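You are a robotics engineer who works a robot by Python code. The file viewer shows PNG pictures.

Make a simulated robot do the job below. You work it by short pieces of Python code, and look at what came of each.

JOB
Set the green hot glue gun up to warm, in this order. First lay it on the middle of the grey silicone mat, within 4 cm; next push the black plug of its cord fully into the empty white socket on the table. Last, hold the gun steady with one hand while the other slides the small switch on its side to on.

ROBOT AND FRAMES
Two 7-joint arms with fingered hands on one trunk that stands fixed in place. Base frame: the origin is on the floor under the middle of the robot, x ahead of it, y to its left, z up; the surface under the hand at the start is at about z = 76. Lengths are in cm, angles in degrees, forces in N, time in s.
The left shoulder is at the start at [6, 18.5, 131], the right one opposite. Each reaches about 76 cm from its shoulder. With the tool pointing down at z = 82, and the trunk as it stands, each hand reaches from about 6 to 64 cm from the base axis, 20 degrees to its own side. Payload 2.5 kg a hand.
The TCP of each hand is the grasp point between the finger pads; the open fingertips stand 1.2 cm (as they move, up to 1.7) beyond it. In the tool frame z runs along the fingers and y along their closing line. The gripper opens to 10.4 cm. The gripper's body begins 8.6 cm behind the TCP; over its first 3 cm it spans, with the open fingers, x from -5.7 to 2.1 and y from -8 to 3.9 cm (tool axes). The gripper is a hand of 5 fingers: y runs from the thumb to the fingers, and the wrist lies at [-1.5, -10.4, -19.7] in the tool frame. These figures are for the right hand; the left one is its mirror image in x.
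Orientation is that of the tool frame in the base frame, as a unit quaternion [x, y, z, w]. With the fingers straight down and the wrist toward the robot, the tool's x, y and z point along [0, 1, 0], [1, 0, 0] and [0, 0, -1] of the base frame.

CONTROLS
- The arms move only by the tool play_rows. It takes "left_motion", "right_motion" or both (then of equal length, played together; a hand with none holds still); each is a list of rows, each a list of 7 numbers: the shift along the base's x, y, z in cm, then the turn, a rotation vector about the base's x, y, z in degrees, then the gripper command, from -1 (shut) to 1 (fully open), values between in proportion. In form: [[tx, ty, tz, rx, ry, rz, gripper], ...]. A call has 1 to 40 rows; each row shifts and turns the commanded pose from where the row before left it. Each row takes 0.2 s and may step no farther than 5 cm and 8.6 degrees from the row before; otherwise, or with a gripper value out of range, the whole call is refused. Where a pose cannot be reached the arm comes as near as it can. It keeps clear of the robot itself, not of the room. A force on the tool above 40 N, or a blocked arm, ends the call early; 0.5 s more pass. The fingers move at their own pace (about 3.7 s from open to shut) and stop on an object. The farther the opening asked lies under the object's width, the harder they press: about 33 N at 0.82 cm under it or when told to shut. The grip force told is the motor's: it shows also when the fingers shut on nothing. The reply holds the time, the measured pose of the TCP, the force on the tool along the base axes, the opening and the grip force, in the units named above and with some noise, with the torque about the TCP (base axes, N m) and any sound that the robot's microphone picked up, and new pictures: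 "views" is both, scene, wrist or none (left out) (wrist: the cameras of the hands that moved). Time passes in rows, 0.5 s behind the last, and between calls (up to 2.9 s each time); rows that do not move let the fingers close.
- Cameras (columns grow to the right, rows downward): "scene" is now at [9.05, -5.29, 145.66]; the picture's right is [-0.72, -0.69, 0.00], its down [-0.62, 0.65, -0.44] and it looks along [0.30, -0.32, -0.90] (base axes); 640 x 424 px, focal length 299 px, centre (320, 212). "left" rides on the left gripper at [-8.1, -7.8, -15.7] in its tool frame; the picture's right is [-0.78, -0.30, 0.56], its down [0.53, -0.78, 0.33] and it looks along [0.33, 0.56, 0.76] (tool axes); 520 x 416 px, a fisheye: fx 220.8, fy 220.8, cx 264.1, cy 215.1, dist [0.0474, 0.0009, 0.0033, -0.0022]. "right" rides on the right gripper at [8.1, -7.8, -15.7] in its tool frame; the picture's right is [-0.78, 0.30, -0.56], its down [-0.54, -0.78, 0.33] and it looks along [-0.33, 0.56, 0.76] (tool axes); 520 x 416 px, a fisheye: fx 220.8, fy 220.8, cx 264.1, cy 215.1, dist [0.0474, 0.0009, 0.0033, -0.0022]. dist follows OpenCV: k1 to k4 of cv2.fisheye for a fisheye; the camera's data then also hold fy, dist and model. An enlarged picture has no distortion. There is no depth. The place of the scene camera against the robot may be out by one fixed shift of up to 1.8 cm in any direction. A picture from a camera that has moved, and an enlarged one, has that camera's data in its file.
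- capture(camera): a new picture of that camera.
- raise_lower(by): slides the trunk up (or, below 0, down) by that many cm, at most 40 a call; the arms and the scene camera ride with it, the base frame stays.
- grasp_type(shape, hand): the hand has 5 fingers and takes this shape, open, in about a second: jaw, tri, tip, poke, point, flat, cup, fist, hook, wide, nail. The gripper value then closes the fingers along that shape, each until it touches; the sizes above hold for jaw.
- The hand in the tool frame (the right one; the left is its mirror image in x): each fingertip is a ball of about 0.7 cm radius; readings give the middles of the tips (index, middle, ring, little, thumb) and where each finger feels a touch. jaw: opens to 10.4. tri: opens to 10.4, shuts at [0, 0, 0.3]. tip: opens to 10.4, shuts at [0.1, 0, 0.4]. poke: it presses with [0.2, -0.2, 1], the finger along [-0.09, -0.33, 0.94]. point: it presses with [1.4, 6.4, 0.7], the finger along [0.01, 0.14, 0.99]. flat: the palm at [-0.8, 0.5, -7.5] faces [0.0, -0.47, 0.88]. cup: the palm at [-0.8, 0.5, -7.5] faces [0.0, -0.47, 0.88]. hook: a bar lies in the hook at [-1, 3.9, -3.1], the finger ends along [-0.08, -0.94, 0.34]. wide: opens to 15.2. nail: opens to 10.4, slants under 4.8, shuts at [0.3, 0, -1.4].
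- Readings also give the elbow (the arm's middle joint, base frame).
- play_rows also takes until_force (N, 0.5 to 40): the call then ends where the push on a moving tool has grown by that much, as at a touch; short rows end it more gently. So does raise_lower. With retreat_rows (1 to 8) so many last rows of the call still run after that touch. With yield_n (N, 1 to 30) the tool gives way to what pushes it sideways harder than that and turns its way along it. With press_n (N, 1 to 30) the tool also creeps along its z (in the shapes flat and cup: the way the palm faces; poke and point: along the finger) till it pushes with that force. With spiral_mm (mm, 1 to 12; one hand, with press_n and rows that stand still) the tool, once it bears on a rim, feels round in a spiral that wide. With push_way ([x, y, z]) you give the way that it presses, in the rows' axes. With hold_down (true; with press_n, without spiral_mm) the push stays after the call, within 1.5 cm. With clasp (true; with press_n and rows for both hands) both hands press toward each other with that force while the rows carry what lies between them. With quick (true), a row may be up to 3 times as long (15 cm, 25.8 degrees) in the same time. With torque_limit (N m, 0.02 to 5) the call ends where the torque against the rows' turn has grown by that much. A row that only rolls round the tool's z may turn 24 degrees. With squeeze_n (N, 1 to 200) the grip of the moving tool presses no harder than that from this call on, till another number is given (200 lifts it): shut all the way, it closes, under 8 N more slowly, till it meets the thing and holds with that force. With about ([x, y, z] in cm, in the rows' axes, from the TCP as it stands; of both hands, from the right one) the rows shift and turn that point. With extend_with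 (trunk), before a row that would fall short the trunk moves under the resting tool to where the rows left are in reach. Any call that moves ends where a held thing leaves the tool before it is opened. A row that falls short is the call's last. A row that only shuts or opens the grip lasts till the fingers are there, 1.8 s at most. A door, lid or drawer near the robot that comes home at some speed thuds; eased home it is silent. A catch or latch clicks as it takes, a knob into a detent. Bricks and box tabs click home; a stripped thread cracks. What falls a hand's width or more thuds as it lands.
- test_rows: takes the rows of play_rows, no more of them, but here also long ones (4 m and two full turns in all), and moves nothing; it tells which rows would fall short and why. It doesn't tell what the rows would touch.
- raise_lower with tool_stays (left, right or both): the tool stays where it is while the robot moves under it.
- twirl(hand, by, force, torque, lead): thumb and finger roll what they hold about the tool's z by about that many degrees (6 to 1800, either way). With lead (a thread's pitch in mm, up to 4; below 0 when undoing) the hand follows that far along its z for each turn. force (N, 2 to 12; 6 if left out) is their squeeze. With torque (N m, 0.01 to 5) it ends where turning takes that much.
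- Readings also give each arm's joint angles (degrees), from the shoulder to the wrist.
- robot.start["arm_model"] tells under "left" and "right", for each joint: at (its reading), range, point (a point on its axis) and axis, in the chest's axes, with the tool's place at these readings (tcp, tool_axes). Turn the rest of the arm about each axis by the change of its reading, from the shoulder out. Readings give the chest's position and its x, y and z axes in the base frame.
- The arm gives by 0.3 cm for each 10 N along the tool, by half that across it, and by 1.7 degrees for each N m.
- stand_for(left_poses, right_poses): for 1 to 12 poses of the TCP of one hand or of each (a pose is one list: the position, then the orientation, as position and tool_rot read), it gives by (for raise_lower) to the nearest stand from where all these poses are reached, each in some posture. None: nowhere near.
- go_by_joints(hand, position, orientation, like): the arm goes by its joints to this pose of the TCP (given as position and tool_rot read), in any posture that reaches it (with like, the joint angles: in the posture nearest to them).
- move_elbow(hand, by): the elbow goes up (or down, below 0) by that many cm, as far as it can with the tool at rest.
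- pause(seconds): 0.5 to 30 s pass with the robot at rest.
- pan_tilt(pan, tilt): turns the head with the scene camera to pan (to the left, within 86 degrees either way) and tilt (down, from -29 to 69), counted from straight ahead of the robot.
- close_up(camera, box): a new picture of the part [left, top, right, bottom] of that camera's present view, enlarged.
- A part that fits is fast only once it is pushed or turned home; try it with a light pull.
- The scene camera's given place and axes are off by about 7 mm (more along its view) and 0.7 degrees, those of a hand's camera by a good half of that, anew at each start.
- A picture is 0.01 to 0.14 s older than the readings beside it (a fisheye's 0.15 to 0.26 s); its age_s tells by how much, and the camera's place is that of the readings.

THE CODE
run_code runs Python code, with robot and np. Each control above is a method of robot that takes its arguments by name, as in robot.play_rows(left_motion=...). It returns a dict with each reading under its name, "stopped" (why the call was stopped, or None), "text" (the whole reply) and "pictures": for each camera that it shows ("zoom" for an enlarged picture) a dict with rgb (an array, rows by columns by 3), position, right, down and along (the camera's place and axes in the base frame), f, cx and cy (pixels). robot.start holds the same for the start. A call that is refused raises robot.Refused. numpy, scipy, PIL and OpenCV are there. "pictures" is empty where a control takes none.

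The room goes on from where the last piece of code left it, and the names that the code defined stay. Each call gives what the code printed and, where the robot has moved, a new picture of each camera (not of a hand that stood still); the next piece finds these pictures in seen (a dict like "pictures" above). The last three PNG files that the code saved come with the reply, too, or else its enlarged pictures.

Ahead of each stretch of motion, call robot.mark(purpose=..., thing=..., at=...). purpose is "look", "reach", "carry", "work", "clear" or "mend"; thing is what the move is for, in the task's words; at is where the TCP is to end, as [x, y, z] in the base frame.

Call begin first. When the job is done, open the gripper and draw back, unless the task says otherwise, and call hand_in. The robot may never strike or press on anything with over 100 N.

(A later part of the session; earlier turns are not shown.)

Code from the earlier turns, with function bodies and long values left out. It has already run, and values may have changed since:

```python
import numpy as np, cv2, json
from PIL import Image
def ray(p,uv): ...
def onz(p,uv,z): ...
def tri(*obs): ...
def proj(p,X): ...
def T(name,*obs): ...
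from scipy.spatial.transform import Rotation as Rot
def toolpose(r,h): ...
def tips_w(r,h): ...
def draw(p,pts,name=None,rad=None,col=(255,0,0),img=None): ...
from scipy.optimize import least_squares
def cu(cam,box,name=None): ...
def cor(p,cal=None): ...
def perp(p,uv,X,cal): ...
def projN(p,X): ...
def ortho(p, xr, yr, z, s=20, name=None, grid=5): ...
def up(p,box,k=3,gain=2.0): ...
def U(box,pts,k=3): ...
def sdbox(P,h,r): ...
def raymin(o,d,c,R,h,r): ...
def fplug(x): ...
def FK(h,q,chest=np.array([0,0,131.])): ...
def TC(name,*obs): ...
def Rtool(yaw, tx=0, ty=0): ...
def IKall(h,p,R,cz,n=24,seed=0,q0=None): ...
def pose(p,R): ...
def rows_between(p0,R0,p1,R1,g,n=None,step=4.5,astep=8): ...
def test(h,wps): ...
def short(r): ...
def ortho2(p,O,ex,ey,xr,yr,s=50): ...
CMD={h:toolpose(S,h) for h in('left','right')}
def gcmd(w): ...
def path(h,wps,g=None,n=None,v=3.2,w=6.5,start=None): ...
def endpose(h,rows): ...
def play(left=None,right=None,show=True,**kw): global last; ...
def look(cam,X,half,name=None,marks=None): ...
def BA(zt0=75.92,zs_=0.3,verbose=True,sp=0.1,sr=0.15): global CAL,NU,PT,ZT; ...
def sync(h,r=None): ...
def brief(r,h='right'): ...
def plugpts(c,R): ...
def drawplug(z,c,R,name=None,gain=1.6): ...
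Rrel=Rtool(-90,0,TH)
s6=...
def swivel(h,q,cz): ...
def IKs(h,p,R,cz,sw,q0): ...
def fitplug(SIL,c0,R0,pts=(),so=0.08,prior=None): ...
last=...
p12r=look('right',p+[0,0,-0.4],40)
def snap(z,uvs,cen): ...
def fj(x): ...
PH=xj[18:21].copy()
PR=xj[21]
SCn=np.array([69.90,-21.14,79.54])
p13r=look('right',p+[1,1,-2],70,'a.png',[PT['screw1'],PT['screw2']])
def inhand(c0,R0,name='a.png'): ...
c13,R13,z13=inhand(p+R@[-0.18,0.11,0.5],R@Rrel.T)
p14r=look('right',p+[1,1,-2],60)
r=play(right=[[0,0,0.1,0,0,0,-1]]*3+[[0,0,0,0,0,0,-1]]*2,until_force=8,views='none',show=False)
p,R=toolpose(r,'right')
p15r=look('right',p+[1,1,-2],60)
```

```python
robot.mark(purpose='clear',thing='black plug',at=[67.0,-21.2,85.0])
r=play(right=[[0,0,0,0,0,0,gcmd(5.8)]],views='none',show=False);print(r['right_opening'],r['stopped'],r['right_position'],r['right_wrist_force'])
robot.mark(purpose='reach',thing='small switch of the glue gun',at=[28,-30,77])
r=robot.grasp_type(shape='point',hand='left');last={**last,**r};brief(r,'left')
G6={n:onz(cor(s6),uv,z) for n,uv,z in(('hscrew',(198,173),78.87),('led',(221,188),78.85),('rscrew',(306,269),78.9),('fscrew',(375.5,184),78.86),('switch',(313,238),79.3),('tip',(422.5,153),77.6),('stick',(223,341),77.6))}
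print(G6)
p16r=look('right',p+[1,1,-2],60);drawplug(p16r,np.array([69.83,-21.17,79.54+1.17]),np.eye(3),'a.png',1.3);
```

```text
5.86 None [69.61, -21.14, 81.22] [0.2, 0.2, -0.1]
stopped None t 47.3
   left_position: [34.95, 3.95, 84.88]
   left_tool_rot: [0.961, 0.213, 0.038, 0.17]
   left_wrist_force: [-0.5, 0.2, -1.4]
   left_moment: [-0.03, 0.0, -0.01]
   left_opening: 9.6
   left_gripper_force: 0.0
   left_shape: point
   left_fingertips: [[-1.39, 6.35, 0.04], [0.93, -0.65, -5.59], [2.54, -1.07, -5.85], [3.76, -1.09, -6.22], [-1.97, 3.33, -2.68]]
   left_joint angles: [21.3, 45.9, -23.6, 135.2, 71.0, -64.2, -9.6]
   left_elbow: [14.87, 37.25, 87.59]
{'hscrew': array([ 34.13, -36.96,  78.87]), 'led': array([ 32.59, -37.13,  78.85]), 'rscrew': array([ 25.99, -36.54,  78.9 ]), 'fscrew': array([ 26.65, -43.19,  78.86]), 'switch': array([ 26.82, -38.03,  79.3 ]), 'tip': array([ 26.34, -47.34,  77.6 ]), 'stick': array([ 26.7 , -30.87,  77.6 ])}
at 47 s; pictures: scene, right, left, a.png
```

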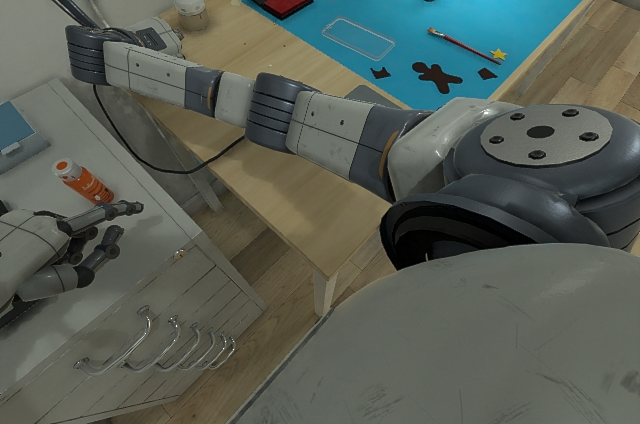

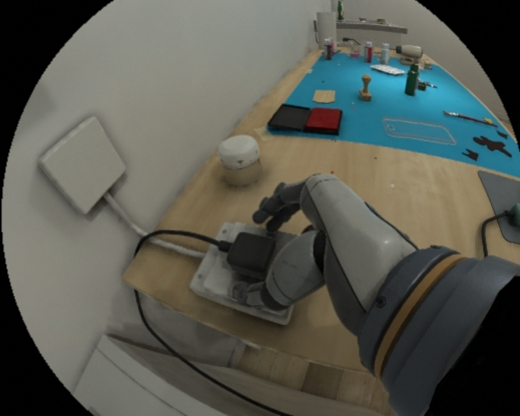

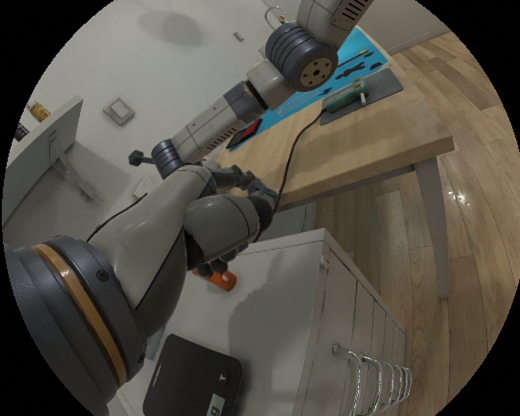

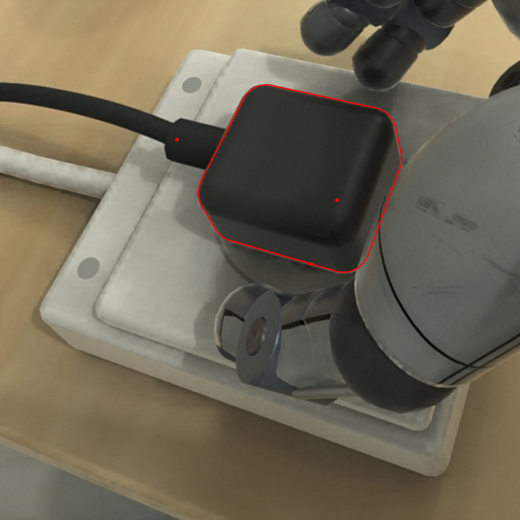

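```python
sync('left');sync('right')
ga2=G6['tip']-G6['stick'];ga2/=np.linalg.norm(ga2);gb2=np.array([-ga2[1],ga2[0],0]);YG2=np.degrees(np.arctan2(gb2[1],gb2[0]));print(YG2)
Rh=Rtool(YG2,0,12);Hc=G6['fscrew']-0.15*gb2-0.05*ga2;Hc[2]=77.62;Hp=Hc-Rh@[0,-0.1,0.35];print(Hp)
RL=Rtool(-88,20);tipL=np.array([-1.39,6.35,0.04])
tip0=G6['switch']-2.1*ga2;tip0[2]=79.65
Lp=tip0-RL@tipL;print(Lp)
p0,R0=CMD['right']
rr=path('right',[(p0+[-2.8,0,4.5],R0),(np.array([48,-34,88]),Rtool(-48,0,30)),(Hp+[1.5,0,6.5],Rtool(YG2-3,0,13)),(Hp+[0,0,4.0],Rh)],gcmd(5.8),v=3.4,w=6)
n=len(rr);k=12
lr=[[0,0,0,0,0,0,1.0]]*(n-k)+path('left',[(Lp+[0,3.5,4.5],RL)],1.0,n=k)
rr2=path('right',[(Hp,Rh)],gcmd(5.8),n=4,start=endpose('right',rr));lr2=path('left',[(Lp,RL)],1.0,n=4,start=endpose('left',lr))
print(n,robot.test_rows(left_motion=lr+lr2+[[0,-1.3,0,0,0,0,1]]*2,right_motion=rr+rr2+[[0,0,0,0,0,0,gcmd(5.8)]]*2)['text'])
qq=np.array([-10,50,0,100,20,-70,60.])
for sw in (80,60,40,20,0):
    qq,e=IKs('right',Hp,Rh,104.8,sw,qq);print(sw,qq.round(0),round(e,2),FK('right',qq,np.array([0,0,104.8]))[2][3].round(0))
qq=np.array([66,-19,-110,65,90,5,-20.])
for sw in (100,80,60,40):
    qq,e=IKs('left',Lp,RL,104.8,sw,qq);print(sw,qq.round(0),round(e,2),FK('left',qq,np.array([0,0,104.8]))[2][3].round(0))
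```

```text
-1.2244671044235973
[ 26.6  -43.22  77.96]
[ 28.05 -29.9   77.52]
20 every row is in reach
left fingertips at the last pose, as now bent (base frame): [[26.8, -38.5, 79.7], [28.9, -29.9, 82.4], [30.4, -29.5, 82.7], [31.6, -29.3, 83.0], [26.2, -34.7, 81.2]]
right fingertips at the last pose, as now bent (base frame): [[30.2, -42.3, 77.7], [30.1, -44.1, 77.3], [25.8, -46.7, 82.7], [25.6, -48.0, 83.2], [22.8, -43.0, 77.6]]
80 [-65.  49.  65. 113.  94. -58. -16.] 0.0 [ -9. -40.  97.]
60 [-45.  41.  62. 113.  83. -75. -16.] 0.0 [ -7. -38.  91.]
40 [-26.  34.  62. 113.  73. -91. -20.] 0.0 [ -3. -35.  85.]
20 [  -9.   26.   65.  113.   61. -107.  -26.] 0.0 [  3. -32.  82.]
0 [   7.   20.   70.  113.   46. -121.  -37.] 0.0 [ 10. -29.  80.]
100 [  84.  -12. -110.   87.   46.  -18.   44.] 0.0 [ 32.  11. 101.]
80 [ 70.  -9. -98.  87.  53. -29.  21.] 0.0 [31. 13. 96.]
60 [ 57.  -8. -85.  87.  51. -40.   6.] 0.0 [28. 13. 90.]
40 [ 43. -11. -73.  87.  46. -51.  -7.] 0.0 [24. 12. 86.]
at 47 s; pictures: scene
```

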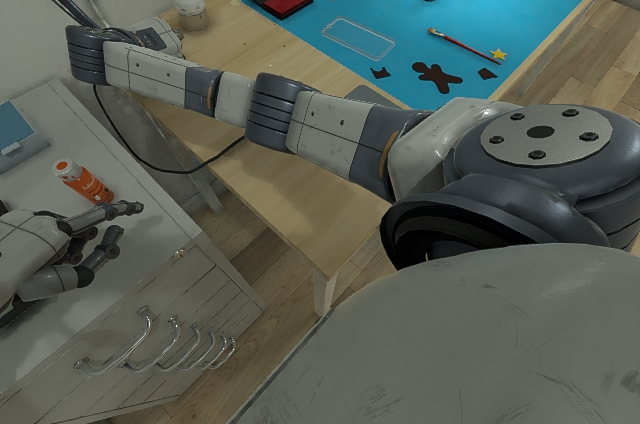

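```python
robot.mark(purpose='reach',thing='green hot glue gun and its switch',at=[float(a) for a in Hp])
r=play(lr,rr,views='none')
g17r=look('right',G6['switch']+[1,0,0],75,'a.png',list(G6.values())+[tips_w(r,'left')[0]])
g17s=look('scene',G6['switch']+[0,0,1],50,'b.png',list(G6.values())+[tips_w(r,'left')[0]]+list(tips_w(r,'right')))
s17s=look('scene',SCn,25);drawplug(s17s,np.array([69.86,-21.07,79.54+1.17]),np.eye(3),'c.png',1.3);
```

```text
time_s: 52.2
left_position: [27.94, -26.49, 81.94]
left_tool_rot: [0.985, 0.015, 0.004, 0.172]
left_wrist_force: [-0.1, -0.2, -1.0]
left_moment: [0.01, -0.01, 0.0]
left_opening: 9.6
left_gripper_force: 0.0
left_shape: point
left_fingertips: [[-1.35, 6.19, 0.0], [0.86, -0.67, -5.73], [2.46, -0.82, -6.31], [3.66, -1.05, -6.68], [-1.78, 3.1, -2.76]]
left_joint angles: [46.8, -5.3, -69.4, 99.5, 48.4, -58.3, -1.9]
left_elbow: [26.01, 14.15, 87.03]
right_position: [26.73, -43.36, 81.8]
right_tool_rot: [0.71, 0.697, 0.074, -0.073]
right_wrist_force: [-0.7, 0.2, -0.5]
right_moment: [-0.01, -0.01, -0.01]
right_opening: 5.84
right_gripper_force: 0.1
right_shape: tri
right_fingertips: [[0.74, 3.59, 0.46], [-0.89, 3.54, 0.43], [-2.47, -0.69, -5.47], [-3.69, -0.88, -6.22], [0.04, -3.75, 0.33]]
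right_joint angles: [-33.8, 40.9, 66.4, 114.4, 81.0, -89.0, -13.4]
right_elbow: [-3.98, -37.65, 88.7]
left joints allow a turn about the tool's z of: [60.0, -30.0]
right joints allow a turn about the tool's z of: [210.0, -110.0]
trunk travel left (down, up): [-44.4, 49.6]
chest position: [0.0, -0.1, 104.86]
chest axes: [[1.0, 0.0, 0.0], [0.0, 1.0, -0.0001], [0.0, 0.0001, 1.0]]
head pan, tilt: [-46.4, 64.2]
at 52 s; pictures: scene, right, left, a.png, b.png, c.png
```

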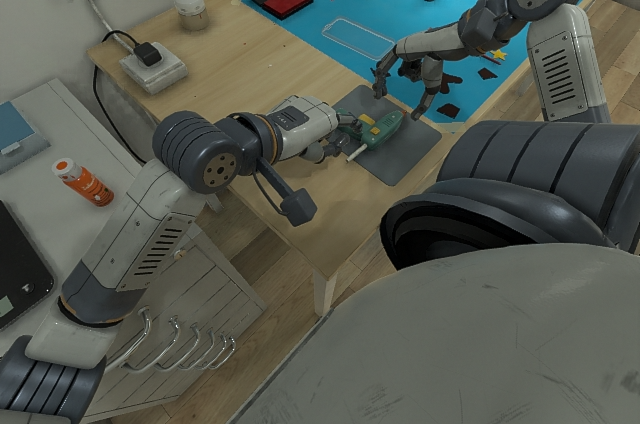

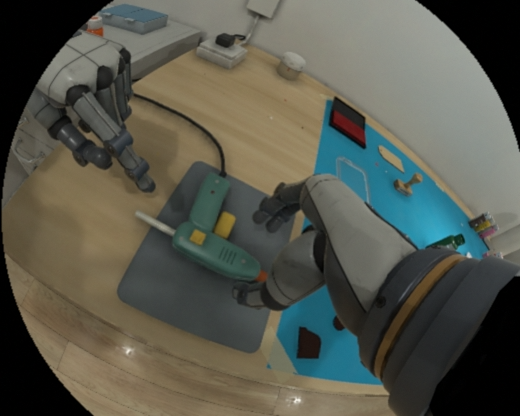

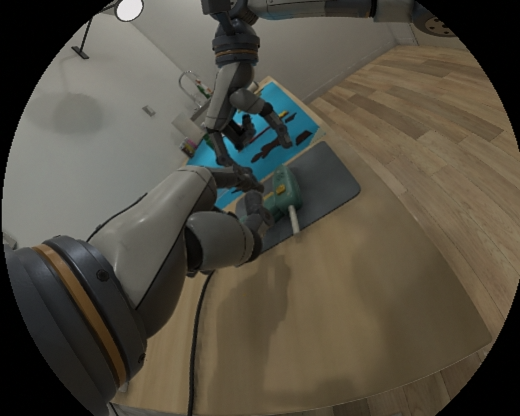

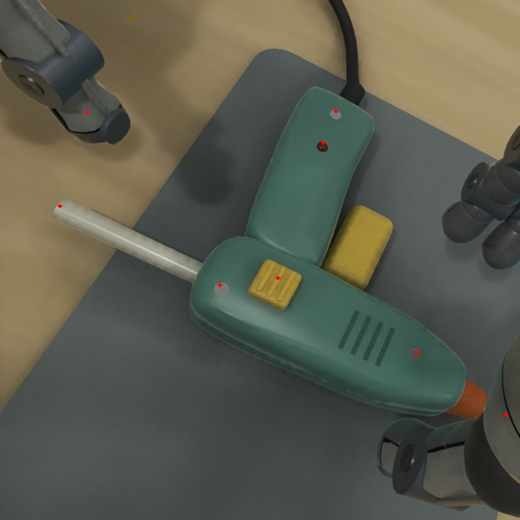

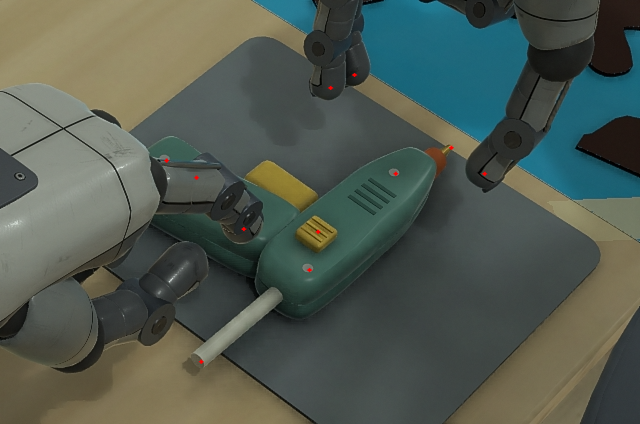

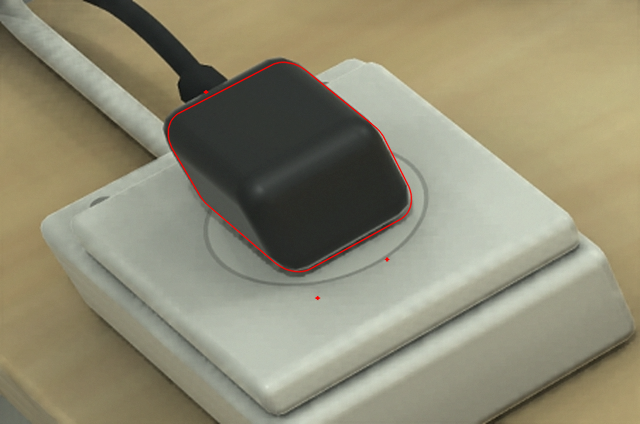

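```python
for n,a,b in (('hscrew',(335.5,114),(165,160)),('rscrew',(221,288.5),(308,268)),('fscrew',(416,354),(393,173)),('switch',(276,281),(317,230))):
    G6[n]=TC(n,(g17r,a),(g17s,b))
sync('left');sync('right')
tipL=np.array([-1.36,6.25,0.02])
tip0=G6['switch']-2.3*ga2;tip0[2]=G6['rscrew'][2]+0.7+0.55
Lp=tip0-RL@tipL
Hp=np.array([26.55,-43.2,77.98])
r=play(path('left',[(Lp,RL)],1.0,n=5),path('right',[(Hp,Rh)],gcmd(5.0),n=5),views='none',show=False)
print(r['stopped'],r['right_position'],r['right_wrist_force'],r['left_wrist_force'],tips_w(r,'left'),tips_w(r,'right'))
g18r=look('right',G6['switch']+[0,-1.5,0],60,'a.png',[G6['switch'],tips_w(r,'left')[0]])
g18l=look('left',G6['switch']+[0,0,0],32,'b.png',[G6['switch'],tips_w(r,'left')[0]])
```

```text
hscrew [ 34.19 -37.01  78.72] [0.06, 0.06]
rscrew [ 26.01 -36.62  78.81] [0.08, 0.08]
fscrew [ 26.7  -43.24  78.72] [0.08, 0.08]
switch [ 26.79 -38.03  79.31] [0.08, 0.08]
None [26.45, -42.98, 78.14] [0.1, 0.3, -1.0] [1.0, -1.1, -0.1] [[ 26.92 -35.65  80.21]
 [ 28.85 -27.17  83.23]
 [ 30.44 -26.78  83.72]
 [ 31.63 -26.39  83.98]
 [ 26.36 -31.82  81.74]] [[ 29.69 -42.06  77.89]
 [ 29.71 -43.88  77.61]
 [ 25.69 -46.51  82.98]
 [ 25.57 -47.77  83.42]
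 [ 23.12 -42.87  77.94]]
at 54 s; pictures: scene, right, left, a.png, b.png
```

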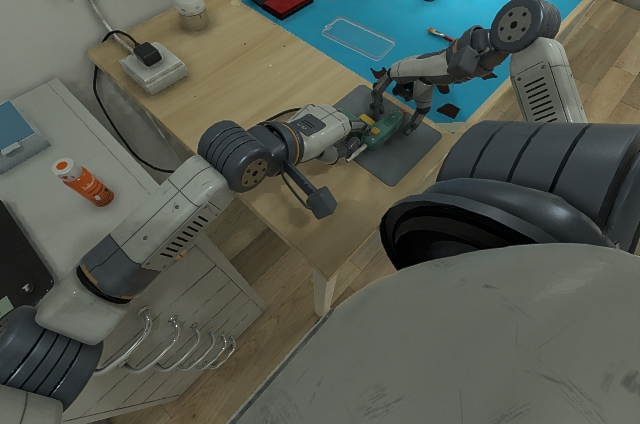

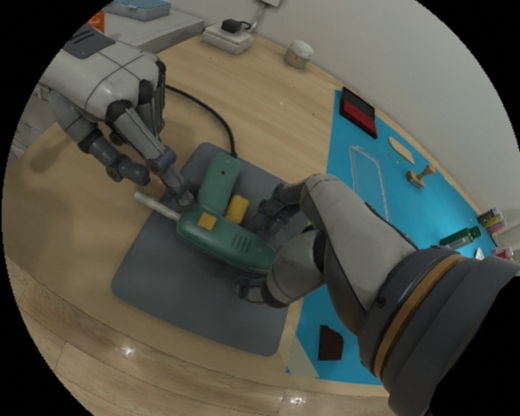

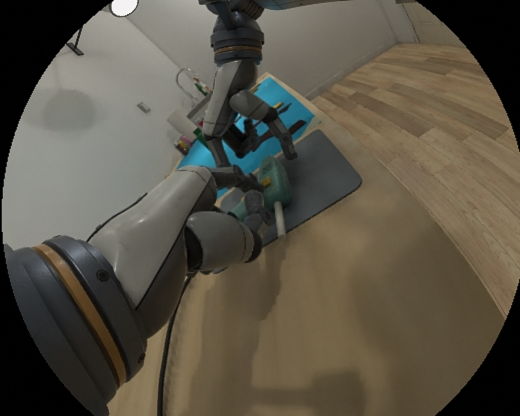

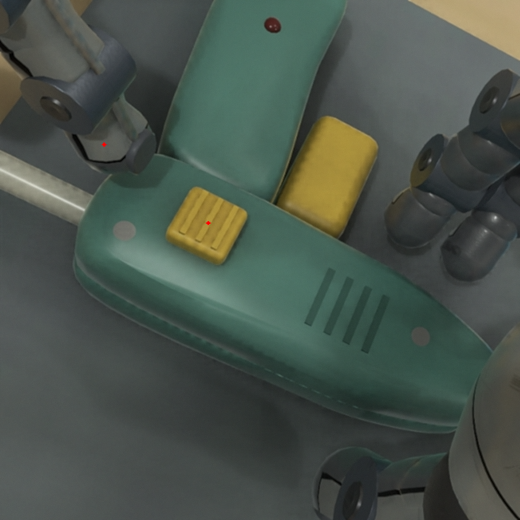

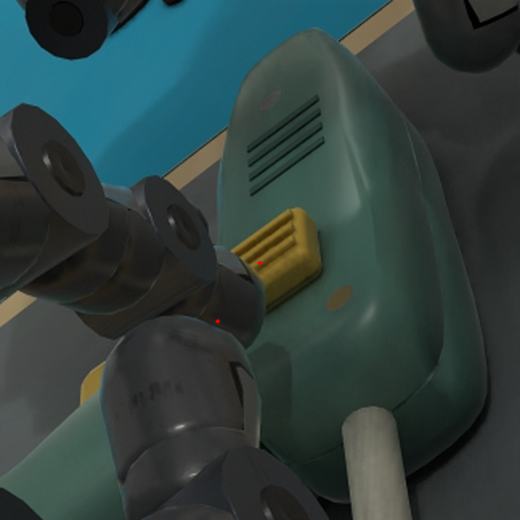

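```python
robot.mark(purpose='work',thing='hold the glue gun steady',at=[float(a) for a in Hp])
r=play(right=[[0.08,-0.22,-0.18,0,0,0,-1]]+[[0,0,0,0,0,0,-1]]*5,squeeze_n=26,views='none',show=False);brief(r)
robot.mark(purpose='work',thing='slide the small switch to on',at=[float(a) for a in Lp+[0,-2,-0.5]])
r=play(left=[[-0.04,-0.17,-0.21,0,0,0,1]]*3,until_force=3,views='none',show=False);brief(r,'left');print(tips_w(r,'left')[0],r['right_gripper_force'])
g19r=look('right',G6['switch']+[1,-0.5,0],65,'a.png',[G6['switch'],tips_w(r,'left')[0]])
g19l=look('left',G6['switch']+[0,0,0],32,'b.png',[G6['switch'],tips_w(r,'left')[0]])
g19s=look('scene',G6['switch']+[0,0,0],32,'c.png',[G6['switch'],tips_w(r,'left')[0]])
```

```text
stopped None t 55.2
   right_position: [26.58, -43.28, 77.82]
   right_tool_rot: [0.71, 0.696, 0.074, -0.073]
   right_wrist_force: [1.8, -0.4, 1.0]
   right_mean force: [0.06, 0.12, 0.06]
   right_moment: [0.01, -0.03, -0.01]
   right_opening: 2.29
   right_gripper_force: 14.3
   right_shape: tri
   right_fingertips: [[0.88, 1.87, 0.45], [-0.92, 1.38, 0.51], [-2.47, -0.69, -5.47], [-3.61, -0.79, -6.16], [0.02, -2.28, 0.26]]
   right_touch: [-, [-0.68, 0.84, 0.52], -, -, [0.15, -1.54, 0.27]]
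   right_joint angles: [-33.9, 36.6, 61.5, 112.7, 77.6, -84.1, -18.1]
   right_elbow: [-4.6, -35.76, 87.33]
   right joints allow a turn about the tool's z of: [210.0, -170.0]
stopped None t 56.3
   left_position: [27.86, -30.27, 77.37]
   left_tool_rot: [0.985, 0.018, 0.001, 0.173]
   left_wrist_force: [-0.1, -0.8, 1.1]
   left_moment: [0.03, 0.0, -0.01]
   left_opening: 9.6
   left_gripper_force: 0.0
   left_shape: point
   left_fingertips: [[-1.35, 6.19, 0.0], [0.86, -0.67, -5.73], [2.46, -0.82, -6.31], [3.66, -1.05, -6.68], [-1.78, 3.1, -2.76]]
   left_joint angles: [56.8, -8.9, -85.7, 86.4, 51.1, -39.8, 6.6]
   left_elbow: [28.38, 12.12, 90.25]
   left joints allow a turn about the tool's z of: [50.0, -30.0]
[ 26.73 -36.13  79.48] 25.2
at 56 s; pictures: scene, right, left, a.png, b.png, c.png
```

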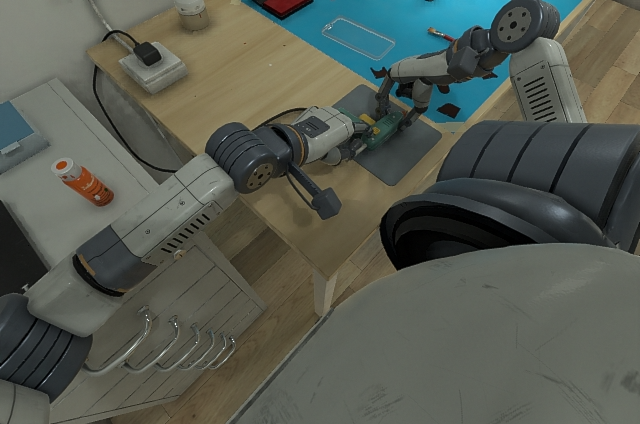

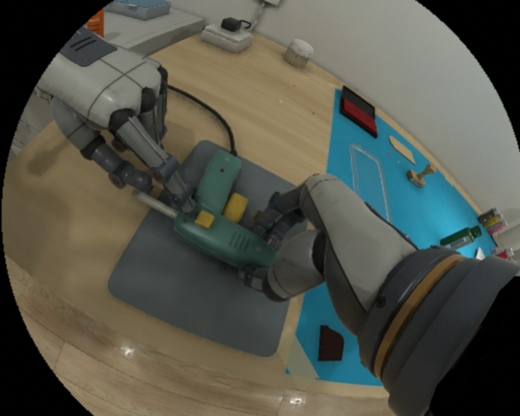

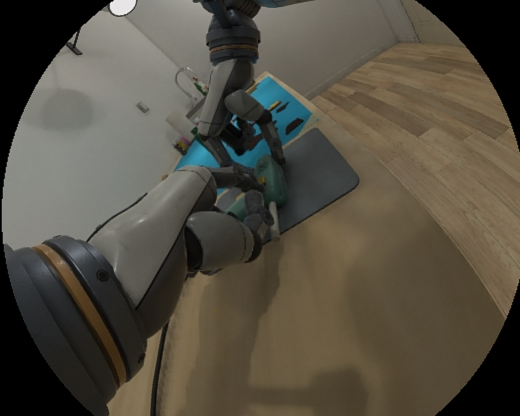

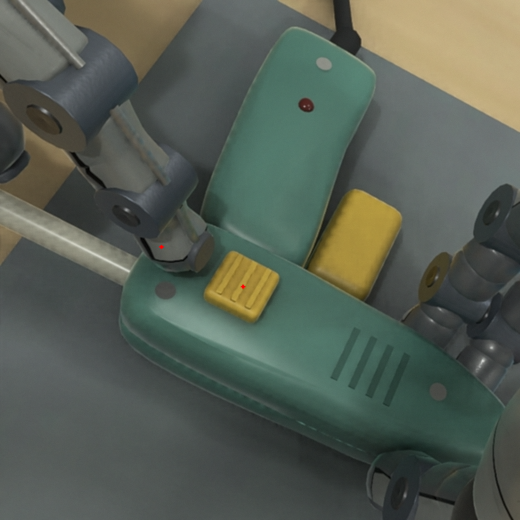

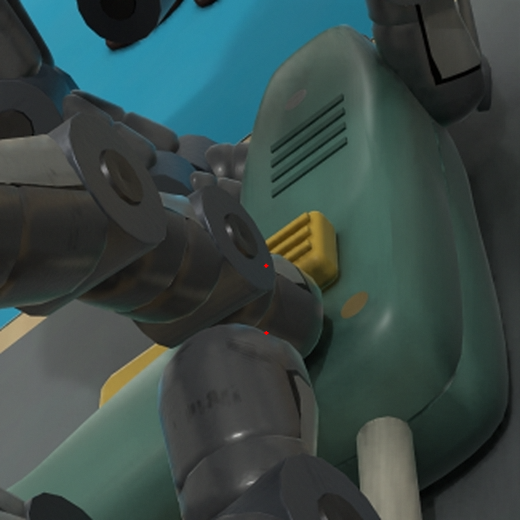

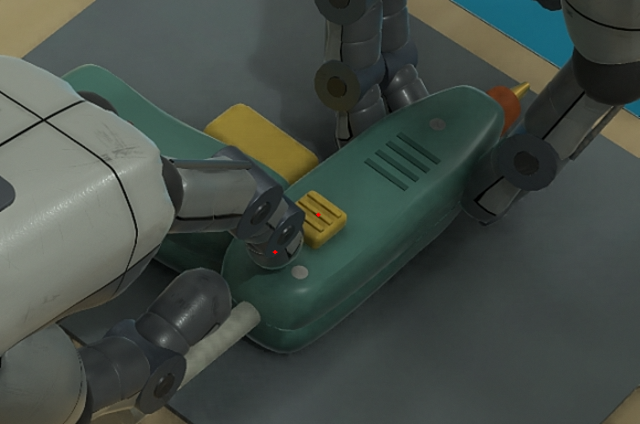

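```python
r=play(left=[[0,-0.18,0,0,0,0,1]]*10,until_force=9,views='none');print(tips_w(r,'left')[0])
g20r=look('right',G6['switch']+[1,-0.5,0],65,'a.png',[G6['switch']])
g20s=look('scene',G6['switch']+[0,0,0],32,'b.png',[G6['switch']])
```

```text
time_s: 58.8
left_position: [28.04, -31.83, 77.48]
left_tool_rot: [0.984, 0.016, 0.003, 0.175]
left_wrist_force: [-0.7, 6.7, 1.6]
left_moment: [-0.23, 0.01, -0.1]
left_opening: 9.6
left_gripper_force: 0.0
left_shape: point
left_fingertips: [[-1.43, 6.01, 0.05], [0.86, -0.67, -5.73], [2.46, -0.82, -6.31], [3.66, -1.05, -6.68], [-1.78, 3.1, -2.76]]
left_touch: [[-1.03, 6.65, 0.67], -, -, -, -]
left_joint angles: [57.0, -12.3, -85.7, 81.9, 52.2, -38.8, 5.0]
left_elbow: [27.95, 10.51, 90.78]
right_position: [26.45, -43.43, 77.8]
right_tool_rot: [0.711, 0.696, 0.074, -0.071]
right_wrist_force: [0.9, -4.7, 0.3]
right_moment: [0.01, -0.01, -0.04]
right_opening: 1.69
right_gripper_force: 26.2
right_shape: tri
right_fingertips: [[0.76, 1.77, 0.42], [-0.94, 1.23, 0.44], [-2.51, -0.44, -6.63], [-3.72, -0.55, -7.01], [-0.08, -1.9, 0.28]]
right_touch: [[0.79, 1.15, 0.4], [-0.78, 0.94, 0.45], -, -, [0.03, -1.44, 0.28]]
right_joint angles: [-33.9, 36.7, 61.7, 112.6, 77.5, -84.2, -18.2]
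right_elbow: [-4.6, -35.76, 87.33]
left joints allow a turn about the tool's z of: [30.0, -20.0]
trunk travel left (down, up): [-44.4, 49.6]
chest position: [0.03, 0.05, 104.76]
chest axes: [[1.0, 0.0, 0.0], [0.0, 1.0, -0.0002], [0.0, 0.0002, 1.0]]
head pan, tilt: [-46.4, 64.2]
[ 26.79 -37.53  79.5 ]
at 59 s; pictures: scene, left, a.png, b.png
```

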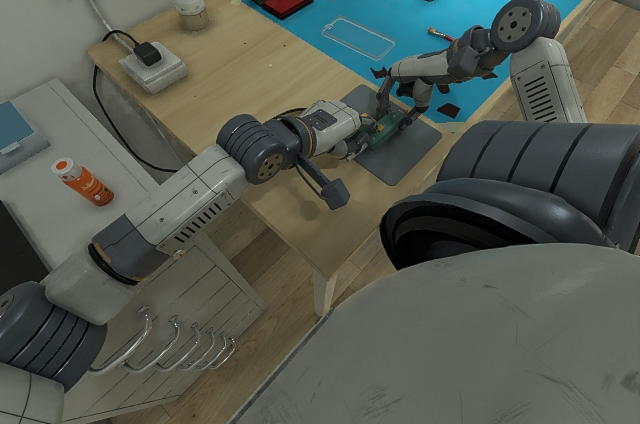

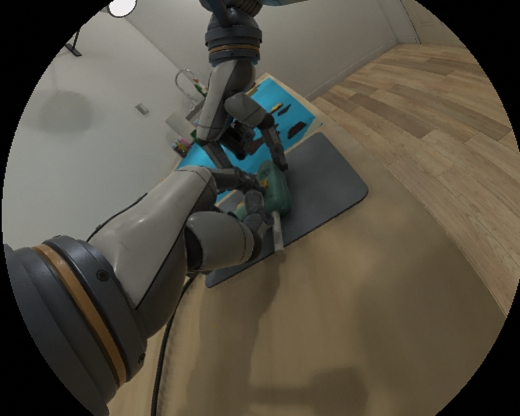

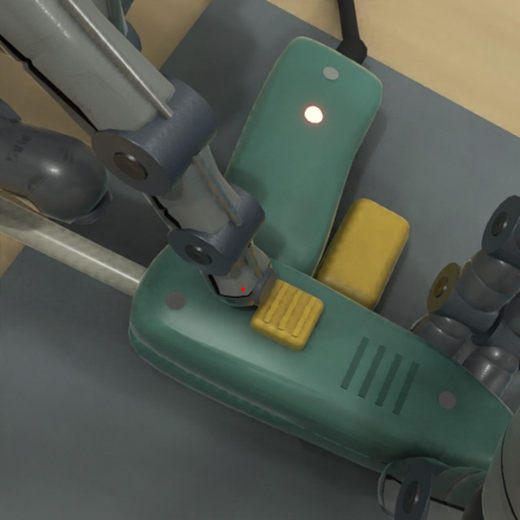

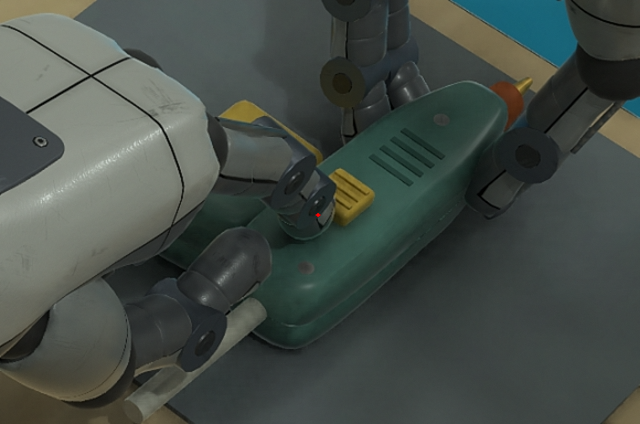

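```python
def sw(z,a,b): return (onz(cor(z),a,79.3)-onz(cor(z),b,78.82))@ga2
print('travel',sw(g20r,(288,313),(176,300))-sw(g19r,(243,285),(166,291)))
pl0,Rl0=CMD['left']
robot.mark(purpose='clear',thing='small switch of the glue gun',at=[float(a) for a in pl0+[1,13,9]])
rows=path('left',[(pl0+[0,1.3,0.7],Rl0),(pl0+[1,13,9],Rl0)],1.0,v=2.2)
print(short(robot.test_rows(left_motion=rows)))
r=play(left=rows,views='none',show=False);print(r['stopped'],r['left_position'],r['right_wrist_force'])
g21r=look('right',G6['switch']+[1,-0.5,0],65,'a.png',[G6['switch']])
```

```text
travel 0.8747808444442937
ok
None [28.9, -19.22, 86.47] [-0.3, 0.2, 1.0]
at 61 s; pictures: scene, left, a.png
```

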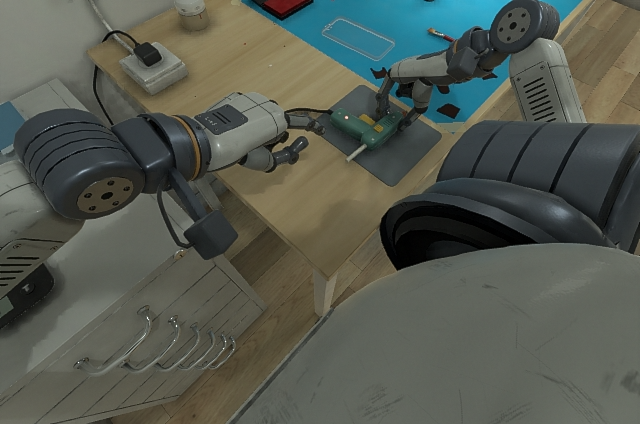

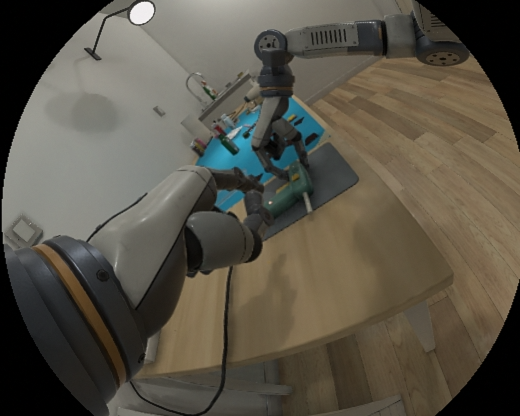

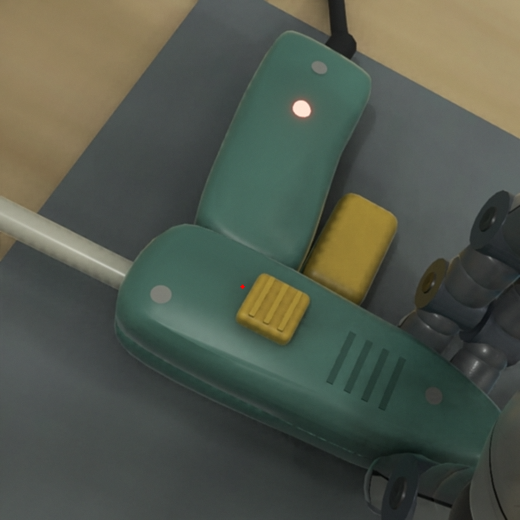

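```python
p0,R0=CMD['right']
end=p0+[2,-3,12]
robot.mark(purpose='clear',thing='green hot glue gun',at=[float(a) for a in end])
rows=path('right',[(p0+[0,0,4],R0),(end,R0)],1.0,v=2.0)
t=short(robot.test_rows(right_motion=rows));print(t);assert t=='ok'
r=play(right=[[0,0,0,0,0,0,gcmd(5.8)]],views='none',show=False);print(r['right_opening'])
r=play(right=rows,views='none',show=False);brief(r)
gf=look('scene',[28,-40.6,77],62,'a.png')
ortho(gf,(16,40),(-52,-28),77.6,25,'b.png',2)
sf=cu('scene',[60,0,330,180],'c.png')
```

```text
ok
5.81
stopped None t 64.8
   right_position: [28.52, -46.33, 89.91]
   right_tool_rot: [0.711, 0.695, 0.075, -0.074]
   right_wrist_force: [-0.2, 0.5, -0.4]
   right_moment: [0.01, 0.03, 0.0]
   right_opening: 9.81
   right_gripper_force: 0.1
   right_shape: tri
   right_fingertips: [[0.9, 5.7, 0.3], [-0.91, 5.93, 0.39], [-2.49, -0.73, -5.44], [-3.57, -0.81, -6.25], [0.03, -5.9, 0.12]]
   right_joint angles: [-30.5, 56.1, 72.6, 104.9, 87.2, -96.6, -8.5]
   right_elbow: [-0.13, -42.09, 92.88]
   right joints allow a turn about the tool's z of: [90.0, -140.0]
at 65 s; pictures: scene, right, a.png, b.png, c.png
```

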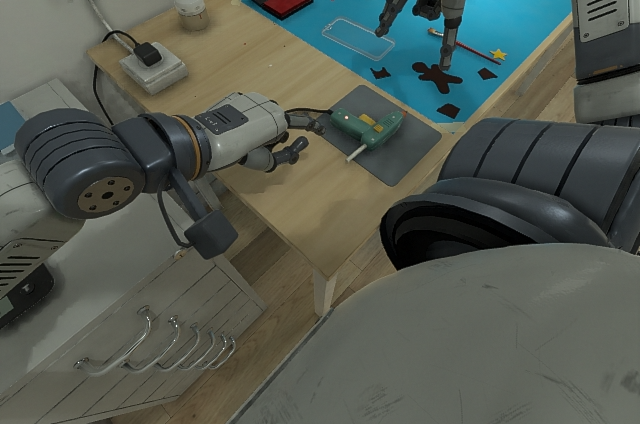

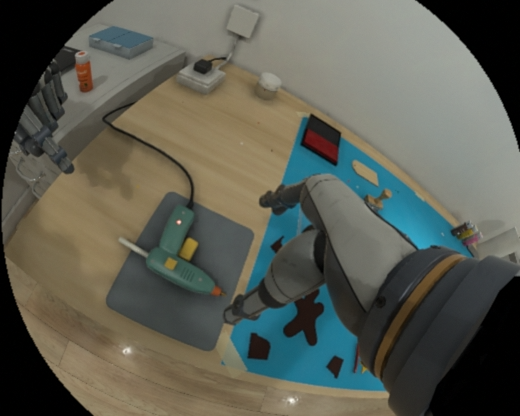

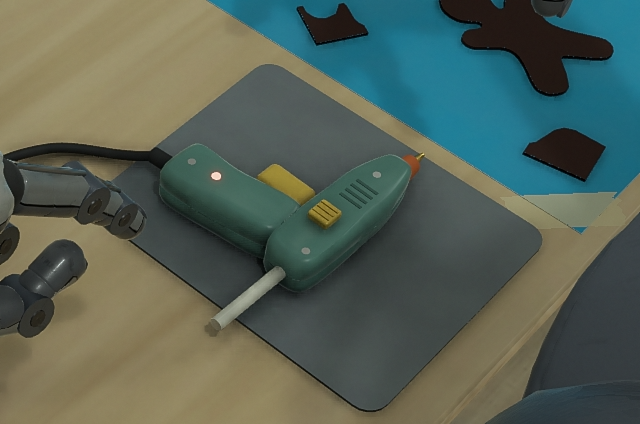

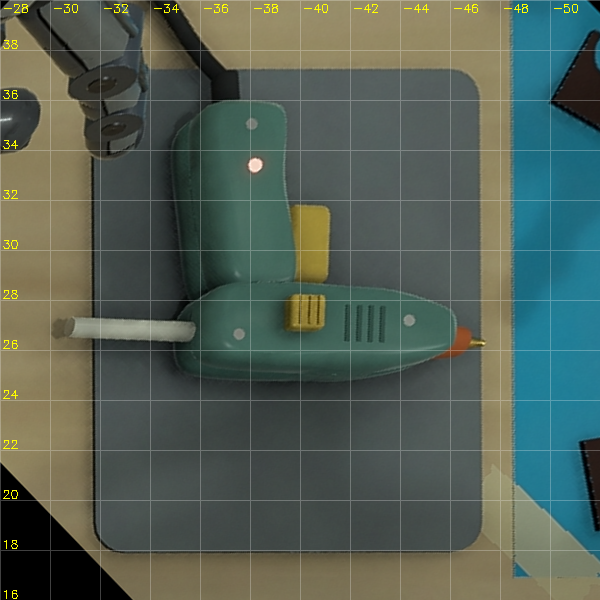

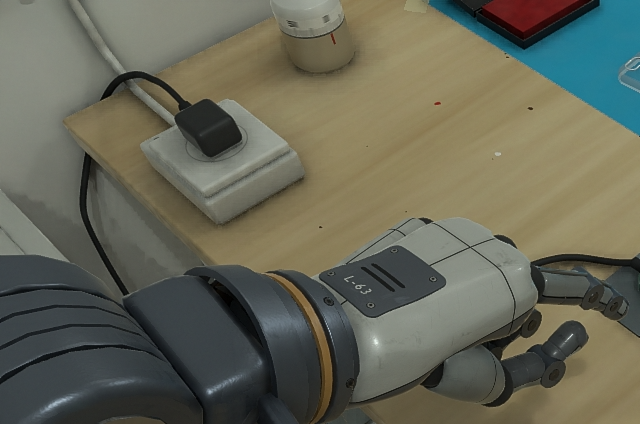

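Request:
hand_in()

```text
Handed in.
```

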